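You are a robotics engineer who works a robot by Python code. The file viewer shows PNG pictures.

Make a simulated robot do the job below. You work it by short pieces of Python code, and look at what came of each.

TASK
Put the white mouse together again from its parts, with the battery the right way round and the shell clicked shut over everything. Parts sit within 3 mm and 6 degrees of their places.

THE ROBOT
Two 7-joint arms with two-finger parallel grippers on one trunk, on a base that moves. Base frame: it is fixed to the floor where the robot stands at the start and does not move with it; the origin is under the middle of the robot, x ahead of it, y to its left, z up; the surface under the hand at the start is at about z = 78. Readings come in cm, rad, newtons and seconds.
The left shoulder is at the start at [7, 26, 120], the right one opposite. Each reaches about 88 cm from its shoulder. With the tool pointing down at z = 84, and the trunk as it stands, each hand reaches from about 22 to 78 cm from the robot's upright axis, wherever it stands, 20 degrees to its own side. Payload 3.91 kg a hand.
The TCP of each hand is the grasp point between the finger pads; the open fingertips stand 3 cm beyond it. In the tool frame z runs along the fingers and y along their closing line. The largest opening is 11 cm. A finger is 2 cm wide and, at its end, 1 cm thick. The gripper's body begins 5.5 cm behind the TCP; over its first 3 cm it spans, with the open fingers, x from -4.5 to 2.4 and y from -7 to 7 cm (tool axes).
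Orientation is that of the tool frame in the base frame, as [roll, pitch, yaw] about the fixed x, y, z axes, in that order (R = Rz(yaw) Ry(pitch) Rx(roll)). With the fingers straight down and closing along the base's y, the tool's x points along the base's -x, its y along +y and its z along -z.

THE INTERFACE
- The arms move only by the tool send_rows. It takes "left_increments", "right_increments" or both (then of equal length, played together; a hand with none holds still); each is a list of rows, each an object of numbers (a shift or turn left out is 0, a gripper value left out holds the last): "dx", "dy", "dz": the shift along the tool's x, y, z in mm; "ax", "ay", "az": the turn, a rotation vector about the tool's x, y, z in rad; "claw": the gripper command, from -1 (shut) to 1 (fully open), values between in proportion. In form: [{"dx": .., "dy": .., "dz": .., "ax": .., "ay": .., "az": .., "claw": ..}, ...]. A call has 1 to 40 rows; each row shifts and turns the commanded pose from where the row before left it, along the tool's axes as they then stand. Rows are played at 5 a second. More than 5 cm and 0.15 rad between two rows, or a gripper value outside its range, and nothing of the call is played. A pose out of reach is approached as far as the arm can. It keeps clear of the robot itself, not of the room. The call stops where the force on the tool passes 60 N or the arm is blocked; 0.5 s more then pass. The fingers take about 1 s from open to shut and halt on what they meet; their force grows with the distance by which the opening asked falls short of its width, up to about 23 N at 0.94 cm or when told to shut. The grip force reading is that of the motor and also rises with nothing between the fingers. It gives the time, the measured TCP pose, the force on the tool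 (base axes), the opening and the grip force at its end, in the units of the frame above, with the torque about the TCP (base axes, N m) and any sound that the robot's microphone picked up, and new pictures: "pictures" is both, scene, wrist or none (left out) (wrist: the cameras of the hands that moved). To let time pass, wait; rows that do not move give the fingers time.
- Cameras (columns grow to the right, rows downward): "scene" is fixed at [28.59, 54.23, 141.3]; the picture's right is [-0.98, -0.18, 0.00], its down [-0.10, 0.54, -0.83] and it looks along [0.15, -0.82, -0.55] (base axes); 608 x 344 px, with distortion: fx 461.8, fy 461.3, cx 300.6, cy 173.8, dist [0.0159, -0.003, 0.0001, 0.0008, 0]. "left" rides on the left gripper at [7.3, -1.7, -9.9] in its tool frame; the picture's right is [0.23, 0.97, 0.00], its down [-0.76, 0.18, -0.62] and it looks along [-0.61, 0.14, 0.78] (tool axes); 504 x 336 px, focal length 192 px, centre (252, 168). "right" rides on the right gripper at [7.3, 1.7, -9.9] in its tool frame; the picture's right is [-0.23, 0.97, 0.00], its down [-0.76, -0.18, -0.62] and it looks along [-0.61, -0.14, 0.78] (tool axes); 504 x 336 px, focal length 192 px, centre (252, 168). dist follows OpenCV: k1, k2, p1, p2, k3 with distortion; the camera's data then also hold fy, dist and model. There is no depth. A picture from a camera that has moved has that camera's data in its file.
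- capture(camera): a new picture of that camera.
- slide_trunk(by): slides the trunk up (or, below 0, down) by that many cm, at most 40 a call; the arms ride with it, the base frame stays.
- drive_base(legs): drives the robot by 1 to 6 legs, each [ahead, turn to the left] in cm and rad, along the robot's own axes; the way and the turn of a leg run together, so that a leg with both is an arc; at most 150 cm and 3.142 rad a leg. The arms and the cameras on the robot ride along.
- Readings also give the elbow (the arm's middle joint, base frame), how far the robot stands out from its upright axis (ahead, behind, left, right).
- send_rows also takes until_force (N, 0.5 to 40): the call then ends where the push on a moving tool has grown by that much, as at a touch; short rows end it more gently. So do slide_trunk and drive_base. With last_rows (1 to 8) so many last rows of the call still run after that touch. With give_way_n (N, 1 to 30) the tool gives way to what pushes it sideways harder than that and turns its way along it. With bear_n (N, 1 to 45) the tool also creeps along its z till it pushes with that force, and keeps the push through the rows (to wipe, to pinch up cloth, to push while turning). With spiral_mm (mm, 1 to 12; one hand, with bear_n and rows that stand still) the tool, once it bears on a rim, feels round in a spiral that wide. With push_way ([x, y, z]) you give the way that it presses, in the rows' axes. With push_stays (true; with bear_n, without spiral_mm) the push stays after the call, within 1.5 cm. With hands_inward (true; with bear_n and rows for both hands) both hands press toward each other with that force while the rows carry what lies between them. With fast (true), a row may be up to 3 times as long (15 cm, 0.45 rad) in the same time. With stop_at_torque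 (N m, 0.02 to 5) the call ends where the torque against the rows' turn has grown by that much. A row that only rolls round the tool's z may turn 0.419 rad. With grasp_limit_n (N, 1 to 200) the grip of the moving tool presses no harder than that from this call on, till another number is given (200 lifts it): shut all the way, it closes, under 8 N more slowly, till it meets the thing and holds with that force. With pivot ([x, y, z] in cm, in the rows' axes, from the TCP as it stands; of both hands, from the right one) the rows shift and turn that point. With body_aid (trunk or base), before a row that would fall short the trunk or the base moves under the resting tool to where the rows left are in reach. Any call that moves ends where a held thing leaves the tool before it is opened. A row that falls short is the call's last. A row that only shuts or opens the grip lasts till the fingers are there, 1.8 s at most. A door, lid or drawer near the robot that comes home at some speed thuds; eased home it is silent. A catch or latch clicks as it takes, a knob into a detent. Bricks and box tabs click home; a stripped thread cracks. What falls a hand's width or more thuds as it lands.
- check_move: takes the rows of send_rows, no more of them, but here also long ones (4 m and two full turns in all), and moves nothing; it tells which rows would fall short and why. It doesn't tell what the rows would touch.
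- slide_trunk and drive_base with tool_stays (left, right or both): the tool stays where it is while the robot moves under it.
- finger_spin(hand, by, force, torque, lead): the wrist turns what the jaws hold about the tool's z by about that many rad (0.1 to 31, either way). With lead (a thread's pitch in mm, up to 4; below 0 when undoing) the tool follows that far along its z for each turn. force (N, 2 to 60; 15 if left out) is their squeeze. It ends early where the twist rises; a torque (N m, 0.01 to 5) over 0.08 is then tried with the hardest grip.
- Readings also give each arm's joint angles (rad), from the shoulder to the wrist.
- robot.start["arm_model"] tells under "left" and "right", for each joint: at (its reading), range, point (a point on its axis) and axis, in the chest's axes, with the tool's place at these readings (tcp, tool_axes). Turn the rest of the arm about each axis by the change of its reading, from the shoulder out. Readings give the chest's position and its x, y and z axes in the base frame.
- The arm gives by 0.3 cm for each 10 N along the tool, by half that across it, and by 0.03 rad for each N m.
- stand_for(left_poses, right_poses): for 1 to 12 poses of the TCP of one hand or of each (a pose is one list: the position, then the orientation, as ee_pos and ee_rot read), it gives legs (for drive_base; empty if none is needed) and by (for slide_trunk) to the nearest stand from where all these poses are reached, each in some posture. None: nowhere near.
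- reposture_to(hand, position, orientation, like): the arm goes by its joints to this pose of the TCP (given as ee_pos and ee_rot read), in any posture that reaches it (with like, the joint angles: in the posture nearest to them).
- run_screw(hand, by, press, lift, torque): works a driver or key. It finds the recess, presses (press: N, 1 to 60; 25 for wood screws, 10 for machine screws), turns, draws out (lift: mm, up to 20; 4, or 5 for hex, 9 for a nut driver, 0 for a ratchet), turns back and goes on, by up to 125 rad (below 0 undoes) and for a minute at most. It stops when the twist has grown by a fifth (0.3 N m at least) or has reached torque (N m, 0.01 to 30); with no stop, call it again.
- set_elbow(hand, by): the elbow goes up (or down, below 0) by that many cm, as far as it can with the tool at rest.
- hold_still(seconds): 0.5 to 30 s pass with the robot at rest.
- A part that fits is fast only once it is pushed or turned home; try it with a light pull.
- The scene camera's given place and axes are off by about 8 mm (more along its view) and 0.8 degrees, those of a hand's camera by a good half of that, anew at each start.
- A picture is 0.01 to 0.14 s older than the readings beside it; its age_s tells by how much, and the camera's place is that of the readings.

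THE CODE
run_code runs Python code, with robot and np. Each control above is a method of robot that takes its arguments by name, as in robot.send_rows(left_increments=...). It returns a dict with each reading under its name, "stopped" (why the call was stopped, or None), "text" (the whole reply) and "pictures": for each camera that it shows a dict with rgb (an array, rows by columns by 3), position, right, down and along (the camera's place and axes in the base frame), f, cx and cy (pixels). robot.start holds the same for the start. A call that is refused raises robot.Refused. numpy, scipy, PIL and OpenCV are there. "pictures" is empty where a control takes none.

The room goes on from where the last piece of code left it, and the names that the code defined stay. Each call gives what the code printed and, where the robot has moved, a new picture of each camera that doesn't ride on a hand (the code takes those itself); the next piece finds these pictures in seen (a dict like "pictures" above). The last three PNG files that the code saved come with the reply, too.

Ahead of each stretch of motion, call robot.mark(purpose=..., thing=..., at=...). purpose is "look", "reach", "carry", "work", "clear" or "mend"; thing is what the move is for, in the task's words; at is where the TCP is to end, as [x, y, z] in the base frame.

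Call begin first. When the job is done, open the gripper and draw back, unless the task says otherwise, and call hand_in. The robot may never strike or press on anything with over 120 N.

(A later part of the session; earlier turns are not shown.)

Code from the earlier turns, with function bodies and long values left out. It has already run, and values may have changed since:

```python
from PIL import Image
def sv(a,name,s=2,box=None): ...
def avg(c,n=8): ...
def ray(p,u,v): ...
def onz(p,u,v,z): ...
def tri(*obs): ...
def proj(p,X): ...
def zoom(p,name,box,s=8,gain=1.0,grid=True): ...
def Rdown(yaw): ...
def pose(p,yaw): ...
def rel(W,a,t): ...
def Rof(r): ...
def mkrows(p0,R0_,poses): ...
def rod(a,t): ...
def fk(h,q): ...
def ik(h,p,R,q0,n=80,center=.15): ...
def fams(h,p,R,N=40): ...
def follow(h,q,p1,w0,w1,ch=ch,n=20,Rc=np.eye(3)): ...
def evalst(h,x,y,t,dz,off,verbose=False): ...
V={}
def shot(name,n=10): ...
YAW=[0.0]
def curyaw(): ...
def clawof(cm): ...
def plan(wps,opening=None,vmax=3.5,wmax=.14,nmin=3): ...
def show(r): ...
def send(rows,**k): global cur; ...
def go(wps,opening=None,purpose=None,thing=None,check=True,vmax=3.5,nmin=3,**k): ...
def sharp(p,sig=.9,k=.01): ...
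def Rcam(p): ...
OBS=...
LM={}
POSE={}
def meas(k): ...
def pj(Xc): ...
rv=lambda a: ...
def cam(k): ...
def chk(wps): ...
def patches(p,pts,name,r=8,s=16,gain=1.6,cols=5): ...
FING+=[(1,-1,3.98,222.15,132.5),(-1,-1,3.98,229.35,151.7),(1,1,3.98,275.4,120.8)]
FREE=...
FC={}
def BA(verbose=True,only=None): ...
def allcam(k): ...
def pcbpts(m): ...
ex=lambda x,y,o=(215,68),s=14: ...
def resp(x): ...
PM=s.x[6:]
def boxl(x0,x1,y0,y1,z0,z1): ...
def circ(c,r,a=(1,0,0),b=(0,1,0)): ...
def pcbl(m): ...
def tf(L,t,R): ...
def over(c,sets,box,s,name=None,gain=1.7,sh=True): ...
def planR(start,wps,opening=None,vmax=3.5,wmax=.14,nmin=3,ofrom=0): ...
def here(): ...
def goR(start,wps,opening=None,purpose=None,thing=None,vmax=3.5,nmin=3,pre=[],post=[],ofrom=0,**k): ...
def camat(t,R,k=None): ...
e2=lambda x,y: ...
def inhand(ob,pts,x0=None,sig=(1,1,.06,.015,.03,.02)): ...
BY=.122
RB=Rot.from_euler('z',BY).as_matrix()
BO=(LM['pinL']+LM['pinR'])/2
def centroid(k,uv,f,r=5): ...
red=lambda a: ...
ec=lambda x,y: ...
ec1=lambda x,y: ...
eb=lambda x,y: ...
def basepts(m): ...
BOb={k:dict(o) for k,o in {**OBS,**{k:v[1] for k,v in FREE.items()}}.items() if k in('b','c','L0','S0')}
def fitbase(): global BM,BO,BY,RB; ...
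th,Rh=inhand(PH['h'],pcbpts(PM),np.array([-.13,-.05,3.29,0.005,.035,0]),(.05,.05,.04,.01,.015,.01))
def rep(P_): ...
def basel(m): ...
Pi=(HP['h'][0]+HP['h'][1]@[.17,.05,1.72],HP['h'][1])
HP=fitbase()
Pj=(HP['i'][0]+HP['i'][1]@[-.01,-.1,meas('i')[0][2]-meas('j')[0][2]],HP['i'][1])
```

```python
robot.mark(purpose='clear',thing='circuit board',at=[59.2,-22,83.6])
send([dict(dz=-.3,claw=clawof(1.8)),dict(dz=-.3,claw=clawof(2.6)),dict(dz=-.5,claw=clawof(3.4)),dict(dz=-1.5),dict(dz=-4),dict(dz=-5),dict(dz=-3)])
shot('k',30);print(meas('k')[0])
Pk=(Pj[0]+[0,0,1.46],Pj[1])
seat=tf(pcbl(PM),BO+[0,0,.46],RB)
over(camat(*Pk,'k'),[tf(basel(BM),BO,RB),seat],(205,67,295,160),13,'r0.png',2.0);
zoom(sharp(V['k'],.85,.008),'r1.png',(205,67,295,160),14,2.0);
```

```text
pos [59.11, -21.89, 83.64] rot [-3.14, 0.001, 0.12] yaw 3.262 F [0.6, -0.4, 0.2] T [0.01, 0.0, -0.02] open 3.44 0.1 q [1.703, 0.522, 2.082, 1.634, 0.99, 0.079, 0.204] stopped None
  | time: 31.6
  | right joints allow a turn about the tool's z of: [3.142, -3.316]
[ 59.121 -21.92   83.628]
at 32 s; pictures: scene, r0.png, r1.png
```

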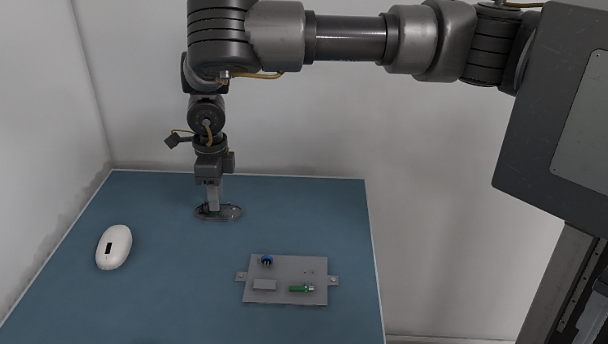

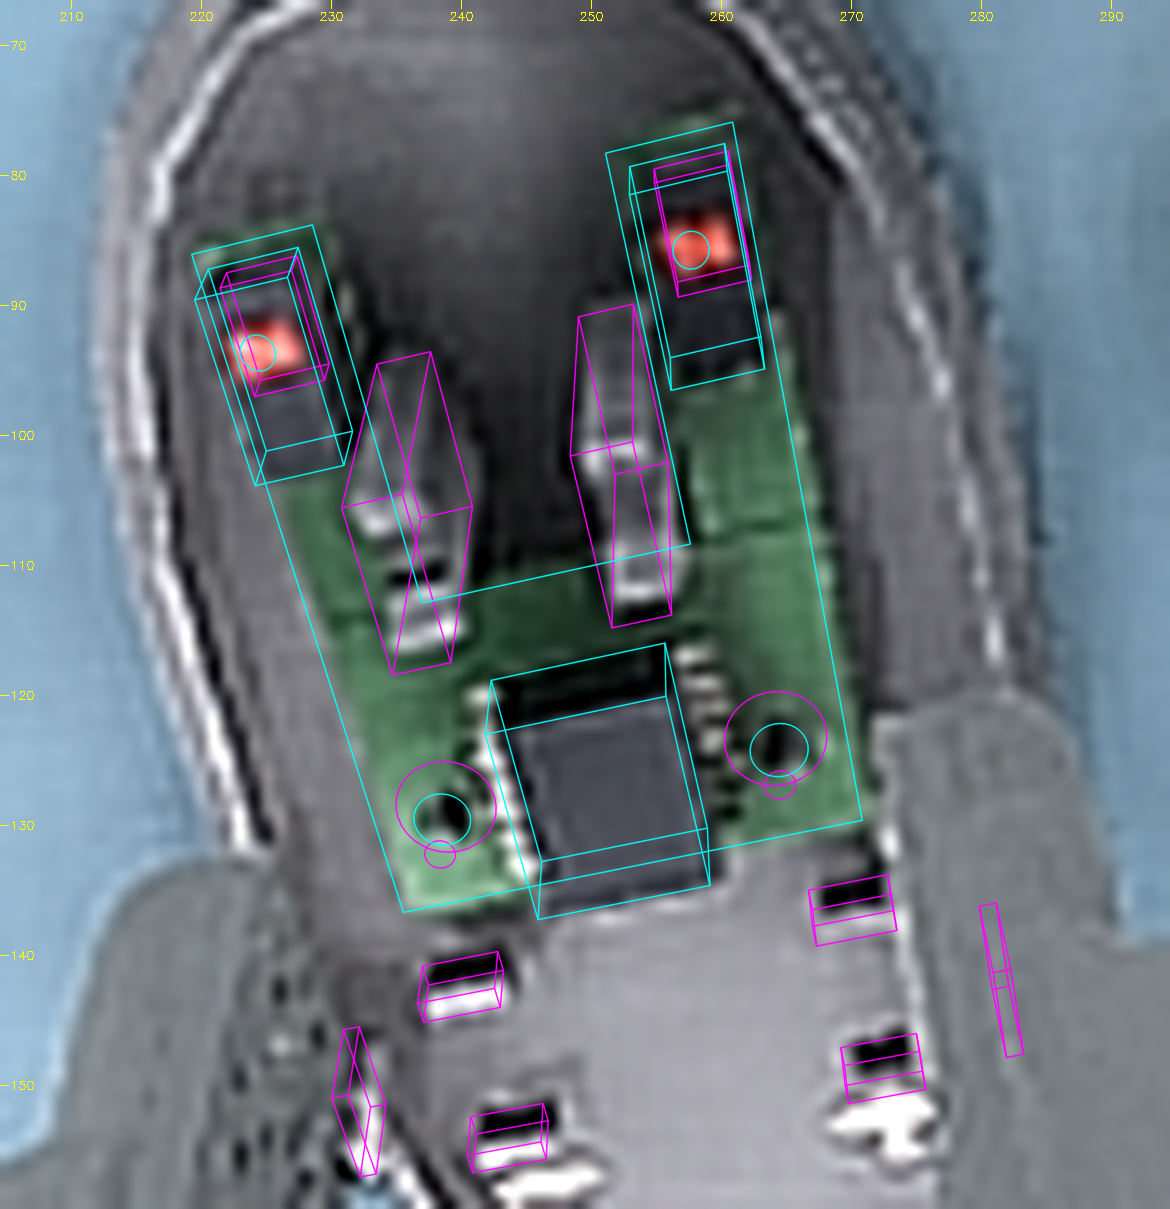

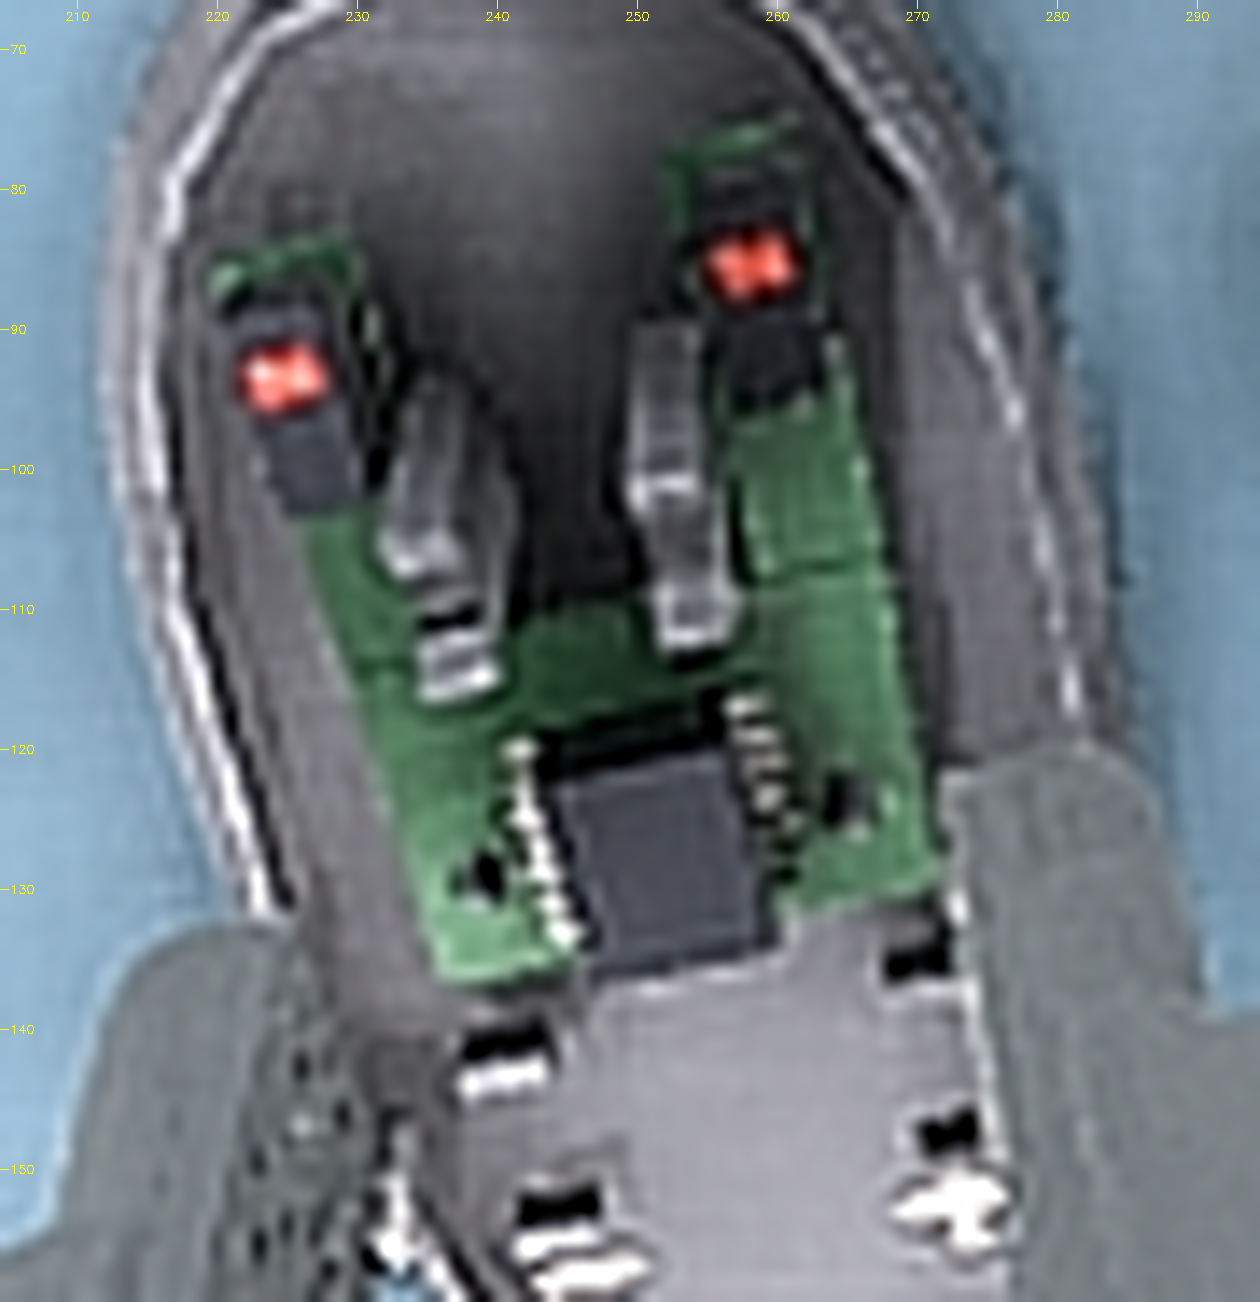

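```python
d=cam('d')
Wc,e=tri((d,254.3,56.9),(FC['L0'],157.5,79.3),(cam('start'),413.6,52),(FC['S0'],266.4,259.6));print(Wc,e)
a1,a2=onz(d,240.6,61.3,Wc[2]),onz(d,268.6,53.7,Wc[2]);print(a1,a2,np.linalg.norm(a1-a2),np.arctan2(*(a1-a2)[1::-1])-np.pi/2)
b1,b2=onz(d,251.3,40.2,Wc[2]),onz(d,257,73.5,Wc[2]);print(b1,b2,np.linalg.norm(b1-b2),np.arctan2(*(b1-b2)[1::-1]))
def wheell(r=1.1,w=.34,al=1.1,ar=.16):
    return [circ((0,s*w,0),r,b=(0,0,1)) for s in (1,-1)]+[circ((0,s*al,0),ar,b=(0,0,1)) for s in (1,-1)]+[np.array([(0,-al,0),(0,al,0)])]
Lw=tf(wheell(),Wc,rv([0,0,.122]))
A=[over(d,[Lw],(230,32,280,82),12),over(FC['S0'],[Lw],(254,248,279,273),24,sh=False,gain=2),over(FC['L0'],[Lw],(145,67,170,92),24,sh=False),over(cam('start'),[Lw],(398,37,428,67),20)]
Image.fromarray(np.vstack([np.hstack(A[:2]),np.hstack(A[2:])])).save('r0.png')
def scene(n=20):
    s=dict(FC['S0']);a=avg('scene',n);s['rgbf']=a['rgbf'];s['rgb']=a['rgb'];return s
S1=scene();over(S1,[tf(basel(BM),BO,RB),seat],(188,192,248,228),22,'r1.png',2.2,False);
```

```text
[44.65 -7.73 79.57] [0.03, 0.04, 0.05, 0.03]
[44.493 -6.617 79.57 ] [44.774 -8.876 79.57 ] 2.276498906738555 0.1237237839043881
[45.804 -7.628 79.57 ] [43.452 -7.838 79.57 ] 2.361256219040839 0.0893539227397049
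at 32 s; pictures: r0.png, r1.png
```

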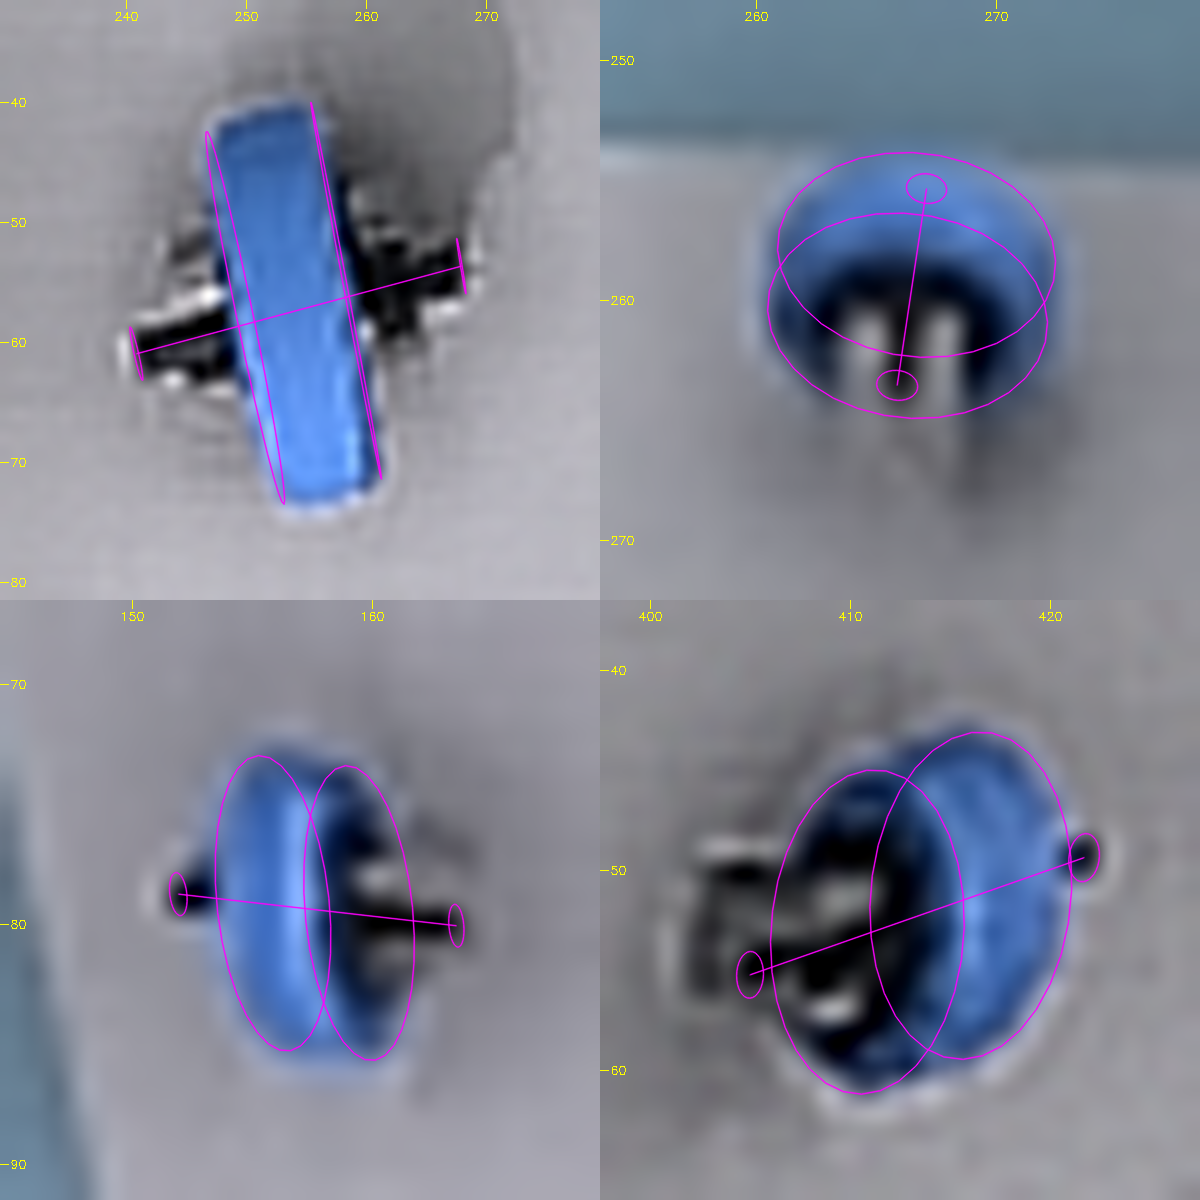

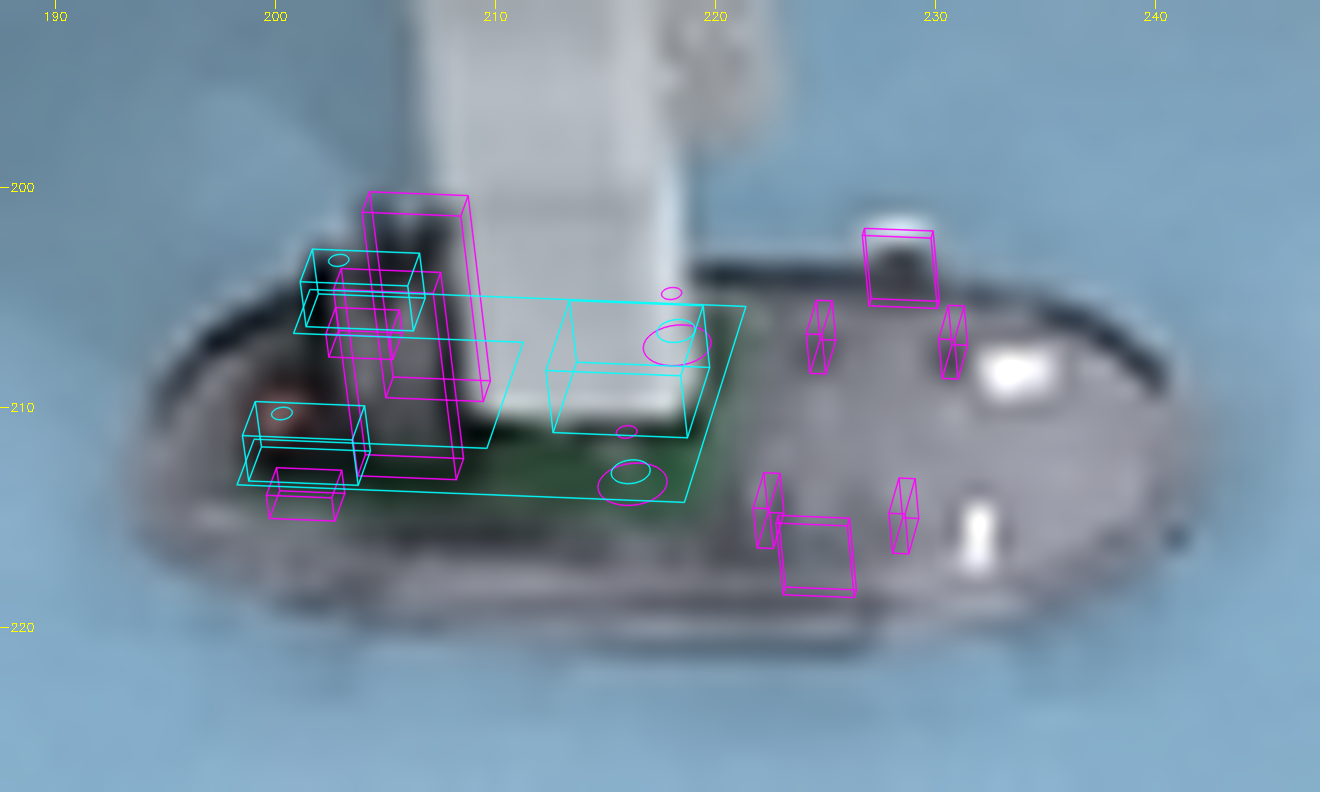

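```python
Rw=Rdown(1.5*np.pi+.122);s0=meas('k');YAW[0]=4.83
goR(s0,[(s0[0]+[-.7,.6,1.8],Rdown(3.36)),(Wc+[2,-2,6.3],Rdown(4.65)),(Wc+[0,0,4.6],Rw)],opening=3.4,purpose='reach',thing='scroll wheel')
shot('l',30);print(meas('l')[0])
Lw=tf(wheell(1.17),Wc,rv([0,0,.122]))
zoom(V['l'],'r0.png',(0,0,504,240),3,1.6,False)
over(cam('l'),[Lw],(210,95,295,160),15,'r1.png',1.7)
zoom(sharp(V['l'],.85,.008),'r2.png',(290,10,420,130),11,1.4);
```

```text
pos [44.7, -7.91, 84.1] rot [3.138, 0.006, 1.691] yaw 4.833 F [-0.8, -0.1, 0.4] T [0.03, 0.0, 0.0] open 3.44 0.0 q [1.627, -0.028, 2.049, 2.175, 1.133, -0.218, -1.302] stopped None
  | time: 34.9
  | right joints allow a turn about the tool's z of: [4.363, -1.745]
[44.671 -7.816 84.097]
at 35 s; pictures: scene, r0.png, r1.png, r2.png
```

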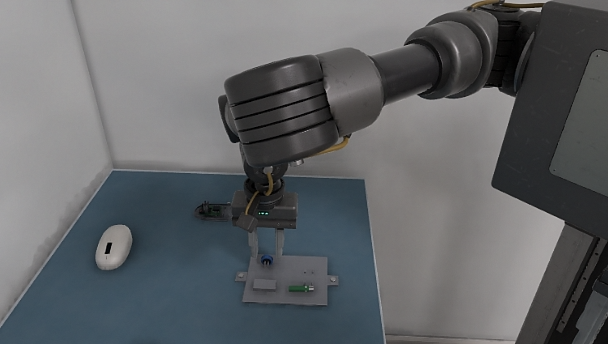

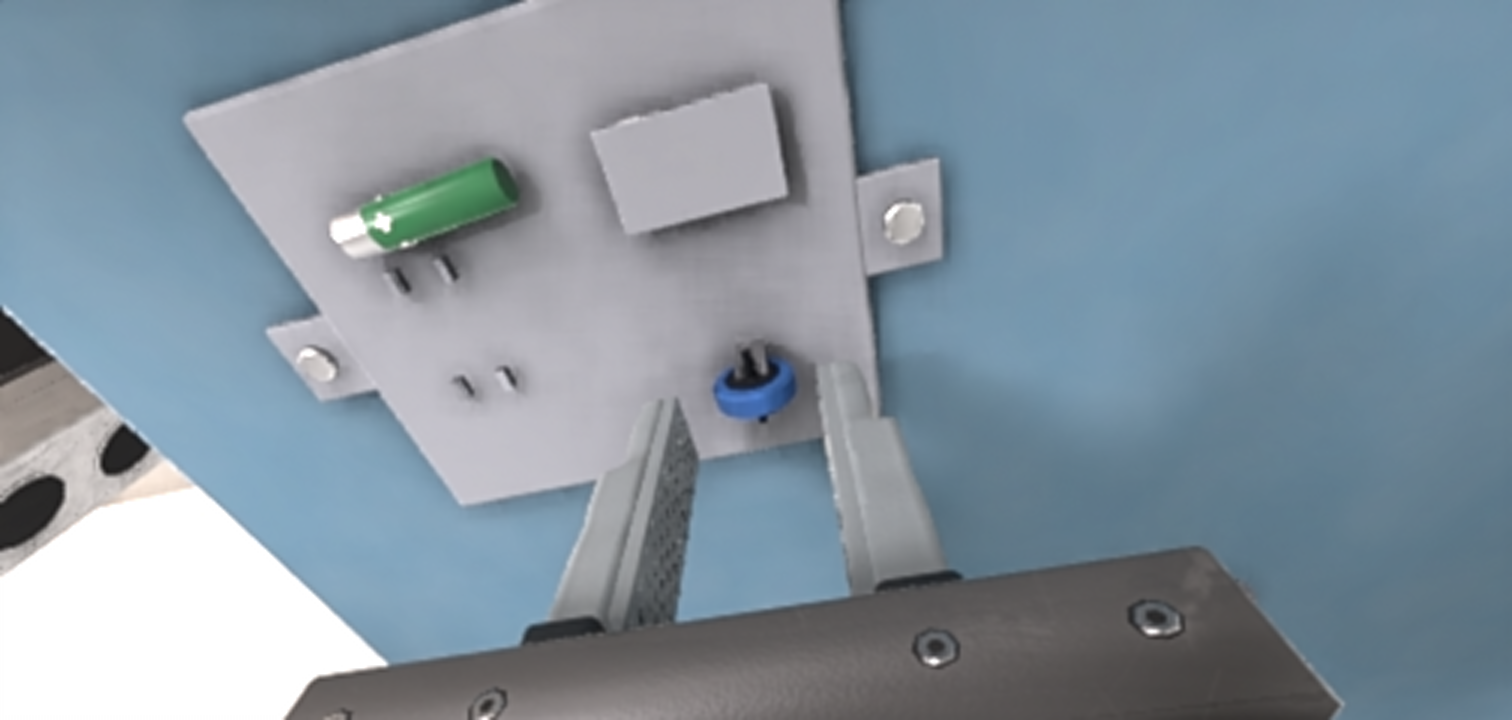

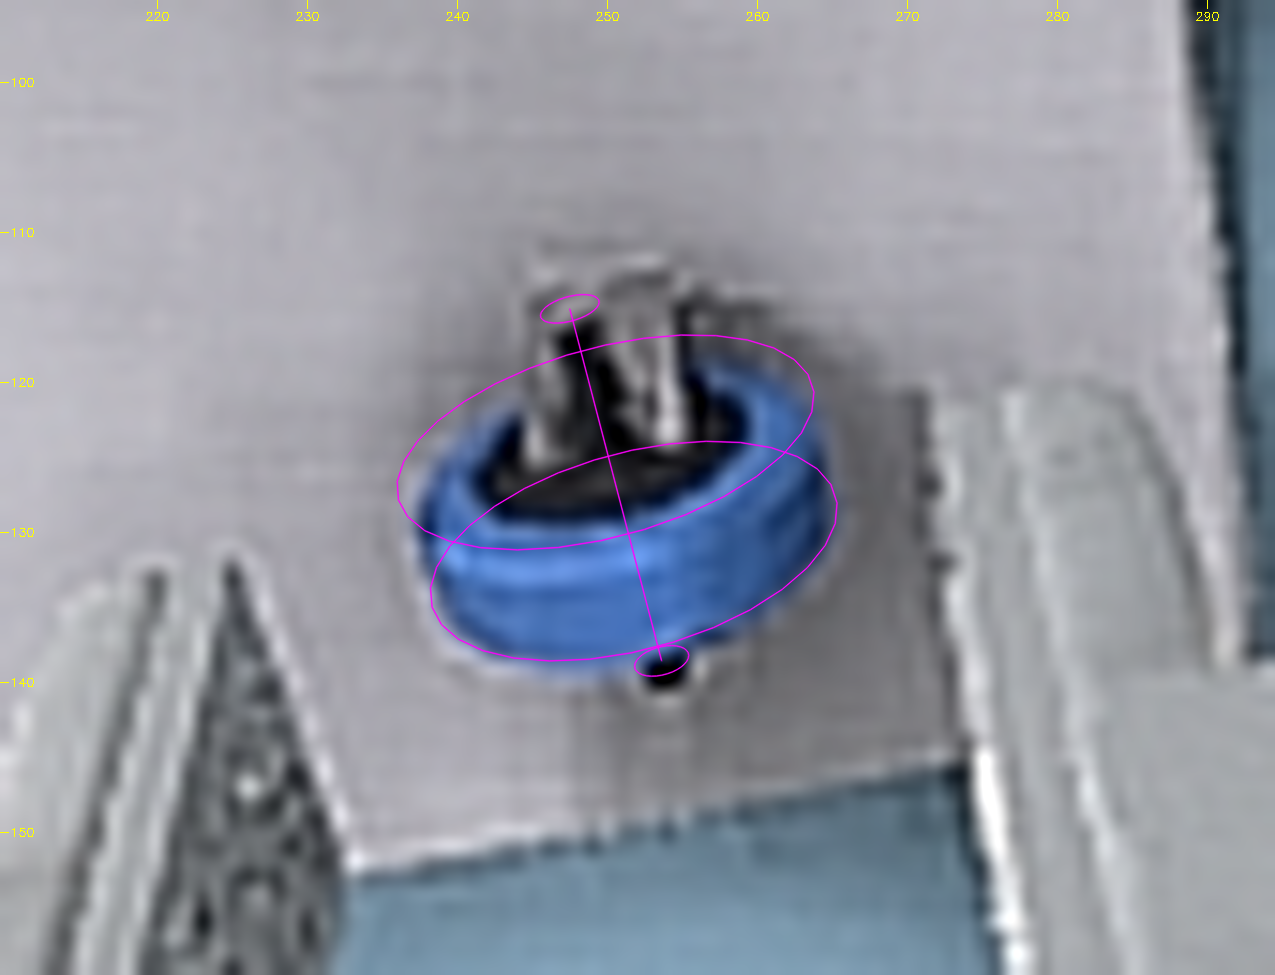

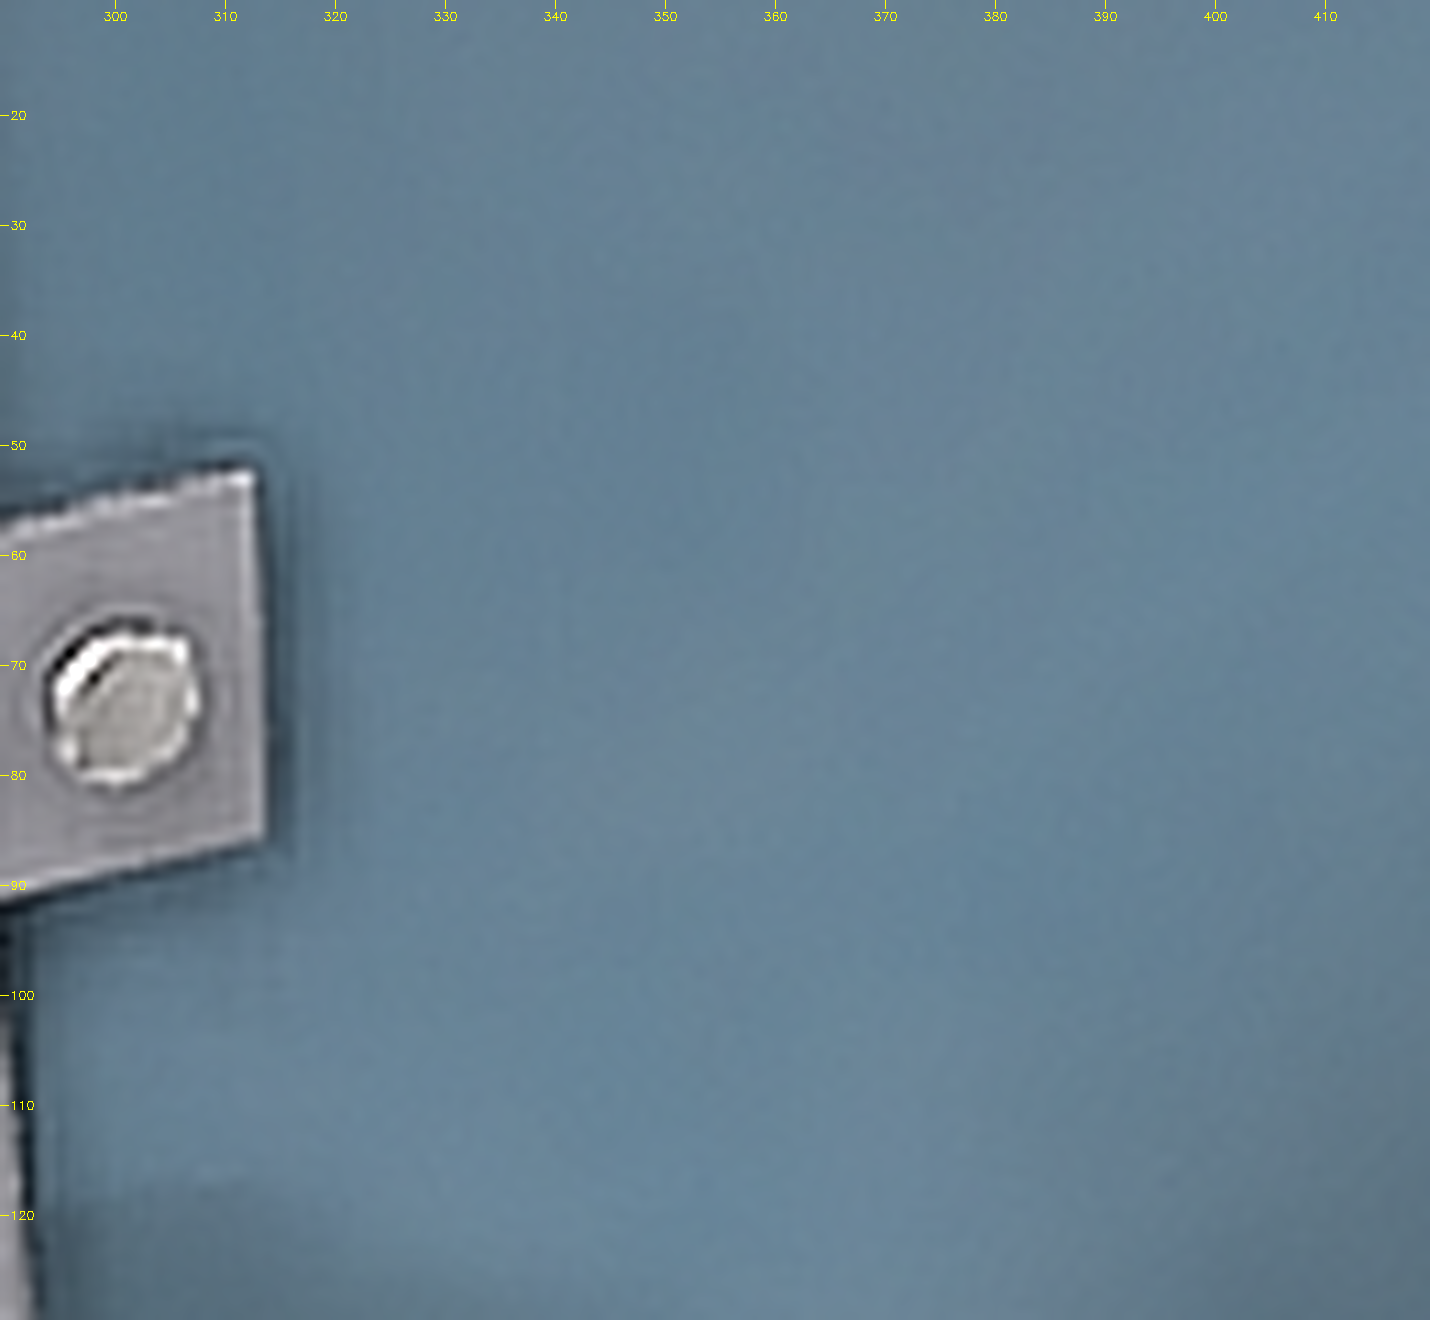

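```python
pl={n:tuple(proj(cam('l'),LM[n])[0]) for n in ['tRL','tRR','bFL','bFR','bRL','bRR','scr2','bp1','rib1']}
patches(V['l'],pl,'r0.png')
zoom(sharp(V['l'],.85,.008),'r2.png',(100,40,185,110),16,1.3);
S1=scene();over(S1,[tf(basel(BM),BO,RB),seat],(188,192,248,228),22,'r1.png',2.2,False);
```

```text
at 35 s; pictures: r0.png, r2.png, r1.png
```

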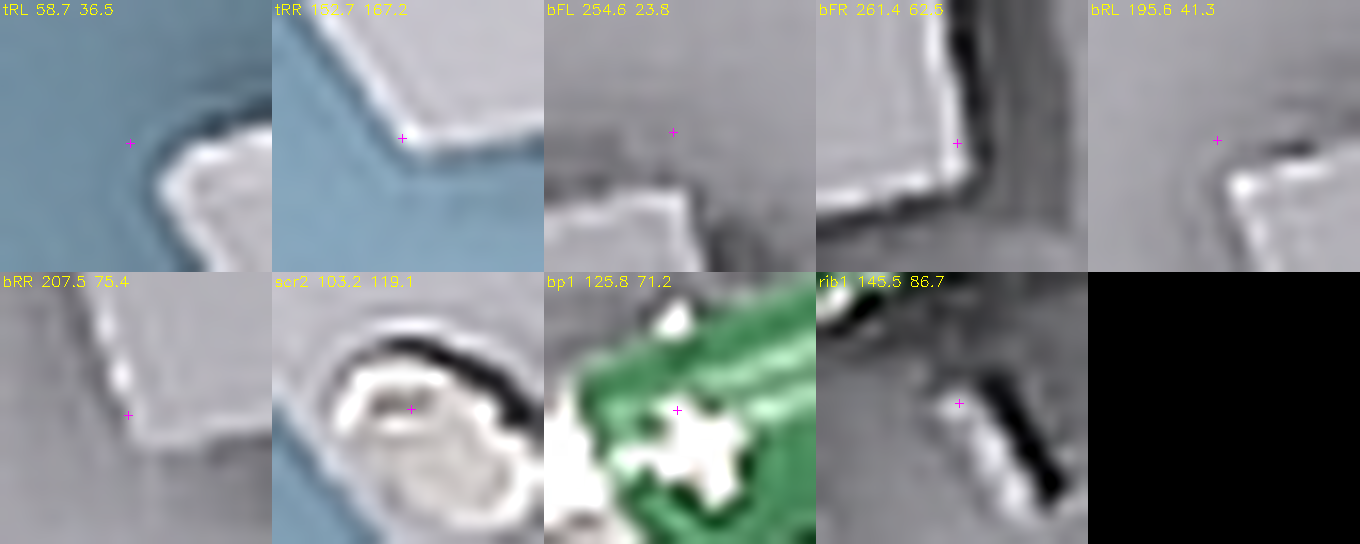

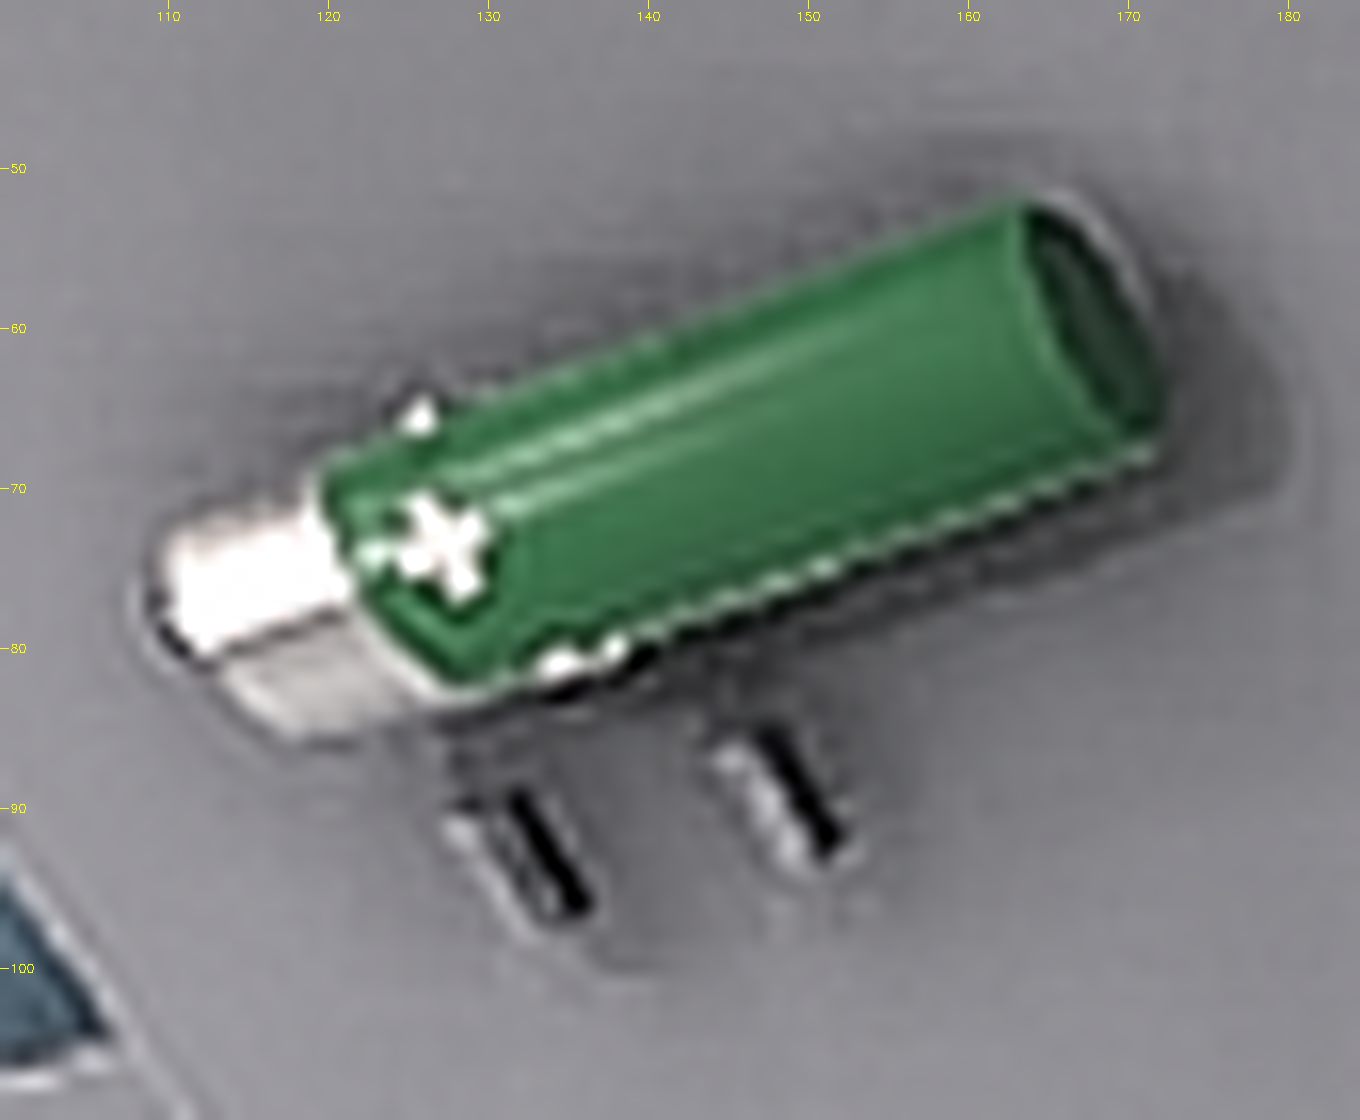

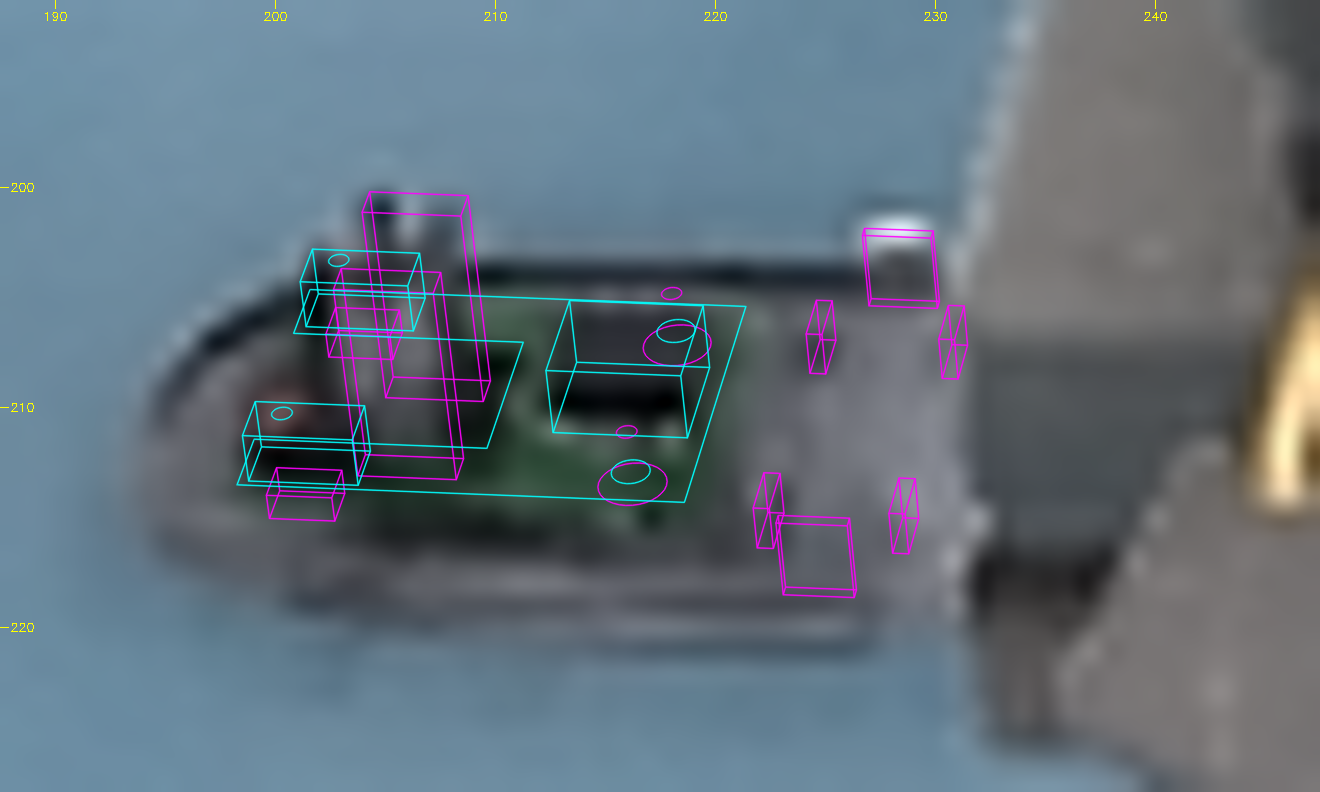

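```python
OBS['l']=dict(tRL=(60.1,38.7,.5),tRR=(153.2,168.4),bFL=(255.5,27.3),bFR=(262.3,64.7),bRL=(196.2,43.55),bRR=(208.1,77.7),bp1=(127.3,73.7),rib1=(147.6,90.25),axR=(253.8,139.5,.5),wc=(251.3,128.7,.5))
OBS['d'].update(axR=(268.6,53.7),wc=(254.3,56.9));OBS['start'].update(wc=(413.6,52,.5));FREE['L0'][1].update(wc=(157.5,79.3),axR=(151.8,78.9,.5));FREE['S0'][1].update(wc=(266.4,259.6))
FING+=[(1,-1,3.44,225.2,131.3),(-1,-1,3.44,232.6,152.5)]
BA(only=['wc','axR','bp1','rib1','tRL','plus','pinL','bFL'])
HP=fitbase()
Wc=LM['wc'];print('wheel in tool',(Wc-POSE['l'][0])@POSE['l'][1])
```

```text
res start bRL [ 0.252 -1.09 ]
  res d bRL [ 0.103 -0.651]
  res L0 tRL [-0.746  0.079]
  fing 3.98 [0.162 1.   ]
cost 49.7 dt [ 0.021  0.131 -0.076] [0.047 0.035 0.069] dr [-8.385 -4.894 -3.802] [2.485 2.148 1.543] fing [-0.036 -0.001  0.052]
b [ 54.776 -23.06   89.014] [0.009 0.037 0.116] [1.205 0.35  0.354]
c [ 55.586 -21.915  84.488] [-0.031  0.004  0.011] [0.279 0.285 0.006]
start [ 42.124 -31.641 102.657] [-0.    -0.031  0.004] [-0.392  0.725 -0.203]
e [36.19  -8.151 84.462] [ 0.023 -0.033 -0.106] [-0.055 -0.121 -0.144]
d [39.928 -7.006 86.899] [ 0.007 -0.04  -0.003] [-0.108  0.087 -0.372]
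l [44.659 -7.75  84.087] [-0.012  0.066 -0.011] [ 0.263 -0.198  0.07 ]
L0  [ 0.52   0.236 -0.446] [ 7.577 -0.047  4.991]
S0  [-0.016 -0.127 -0.284] [ -3.984  10.815 -12.984]
axR [44.782 -8.908 79.503] [0.046 0.049 0.136]
bFL [45.682 -1.022 79.162] [0.047 0.055 0.101]
bp1 [36.479 -2.661 79.438] [0.06  0.052 0.098]
pinL [ 58.902 -20.82   79.036] [0.053 0.055 0.124]
plus [ 55.859 -23.698  78.153] [0.05  0.047 0.105]
rib1 [36.982 -4.076 78.748] [0.064 0.05  0.111]
tRL [32.325 -0.268 78.292] [0.074 0.061 0.096]
wc [44.69  -7.77  79.623] [0.044 0.046 0.105]
res h fLr [ 0.59  -0.637]
res h fRr [ 0.411 -0.731]
22.186468376821562 [ 59.045 -21.991  78.136] 0.11848537297003454 {'py': 1.13, 'pz': 0.94, 'mx': -3.39, 'my': 1.33, 'cx': -2.06, 'cy': 2.34, 'cz': 0.89, 'ff': 2.72, 'fr': 1.97, 'fy': 0.63, 'fz': 2.31, 'p0': 2.9, 'p1': 3.55, 'pi': 1.09, 'po': 1.53, 'ph': 0.27, 'br': 0.34, 'r0': -1.4, 'r1': -2.74, 'ry': 1.41, 'rh': 0.49}
b [ 54.796 -23.079  88.985] [ 0.02  -0.02  -0.029 -0.    -0.    -0.   ] [0.027 0.035 0.075]
c [ 55.578 -21.938  84.437] [-0.009 -0.023 -0.051  0.     0.     0.   ] [0.023 0.014 0.058]
h [ 58.994 -21.977  84.533] [ 0.062  0.035  0.044  0.     0.    -0.   ] [0.039 0.018 0.067]
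i [ 59.188 -22.11   82.821] [-0.057  0.033  0.022  0.    -0.     0.001] [0.043 0.017 0.068]
wheel in tool [0.001 0.012 4.464]
at 35 s; pictures: none, as the robot has not moved
```

```python
robot.mark(purpose='reach',thing='scroll wheel',at=[44.67,-7.76,82.3])
send([dict(dz=3),dict(dz=6),dict(dz=5.5),dict(dz=2.5),dict(dz=.9),dict(dz=0),dict(claw=-1)],grasp_limit_n=15)
shot('m',30);print(meas('m')[0])
Lw=tf(wheell(1.15),Wc,rv([0,0,.122]))
Pm=(POSE['l'][0]+POSE['l'][1]@[0,0,1.79],POSE['l'][1])
over(camat(*Pm,'m'),[Lw],(215,105,290,165),16,'r1.png',1.7);zoom(sharp(V['m'],.85,.008),'r2.png',(215,105,290,165),16,1.9);
```

```text
pos [44.73, -7.74, 82.39] rot [3.138, -0.004, 1.691] yaw 4.833 F [-0.4, -1.7, 0.3] T [-0.01, -0.02, -0.01] open 2.18 12.8 q [1.587, -0.019, 2.075, 2.14, 1.131, -0.255, -1.278] stopped None
  | time: 37.2
  | right joints allow a turn about the tool's z of: [4.363, -1.745]
[44.694 -7.631 82.359]
at 37 s; pictures: scene, r1.png, r2.png
```

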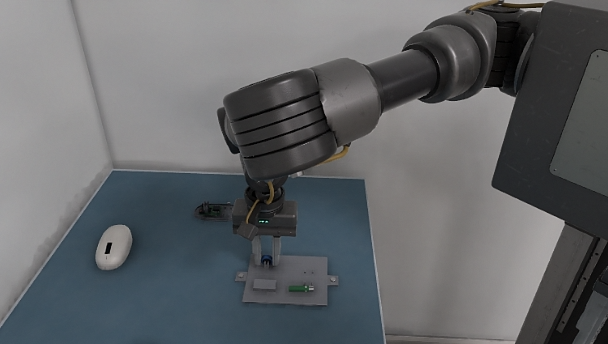

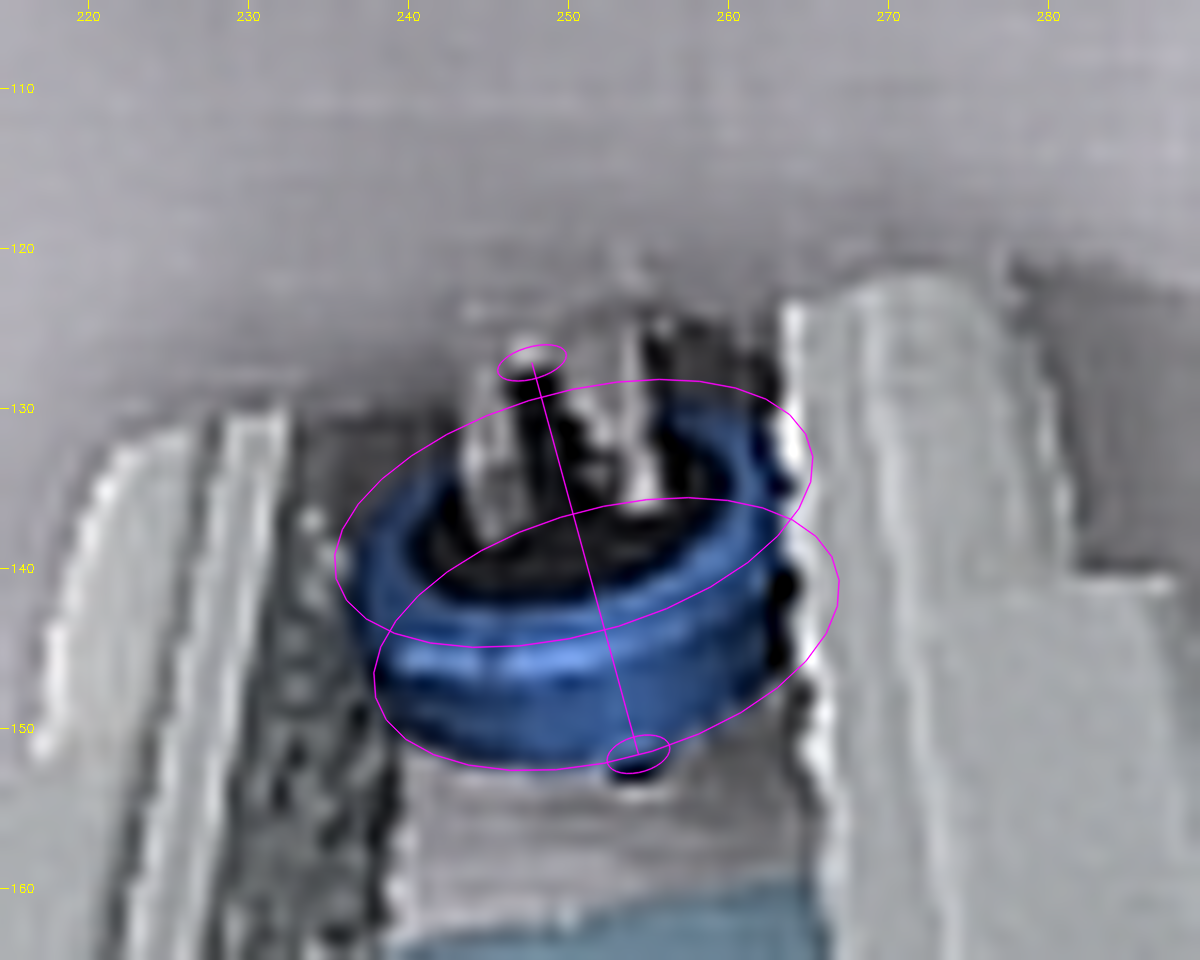

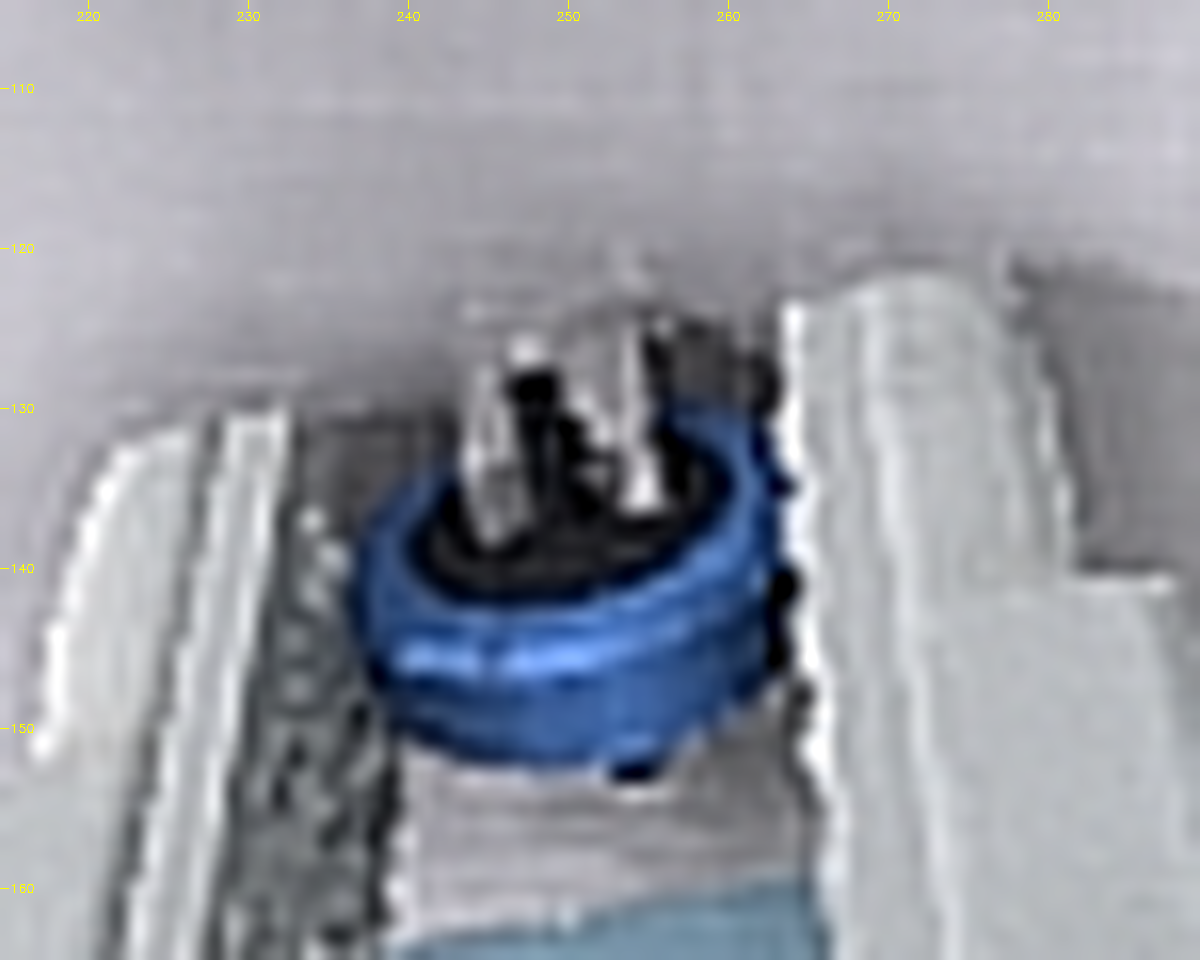

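```python
Rw=Rdown(1.5*np.pi+BY);tw=np.array([-.04,0,2.68]);tgt=BO+RB@[2.39,0,3.8]-Rw@tw
goR(Pm,[(Pm[0]+[0,0,2],Pm[1]),(Pm[0]+[2.5,-2.5,3.6],Rw),(tgt+[-2.5,2.5,1.3],Rw),(tgt,Rw)],purpose='carry',thing='scroll wheel',vmax=2.5,post=[dict(dz=0)])
shot('n',30);print(meas('n')[0],tgt)
Pn=meas('n');Rwt=Rdown(1.5*np.pi).T
over(camat(*Pn,'n'),[tf(basel(BM),BO,RB),tf(tf(wheell(1.12),tw,Rwt),*Pn),tf(pcbl(PM),BO+[0,0,.44],RB)],(165,90,290,175),12,'r1.png',1.9);zoom(sharp(V['n'],.85,.008),'r2.png',(165,90,290,175),12,1.9);
```

```text
pos [61.46, -21.68, 84.75] rot [-3.137, -0.005, 1.688] yaw 4.830 F [0.1, 0.1, 0.0] T [-0.02, -0.02, 0.01] open 2.18 13.0 q [1.62, 0.506, 1.974, 1.51, 1.154, 0.068, -1.239] stopped None
  | time: 40.1
  | right joints allow a turn about the tool's z of: [4.712, -1.745]
[ 61.368 -21.565  84.687] [ 61.413 -21.669  84.616]
at 40 s; pictures: scene, r1.png, r2.png
```

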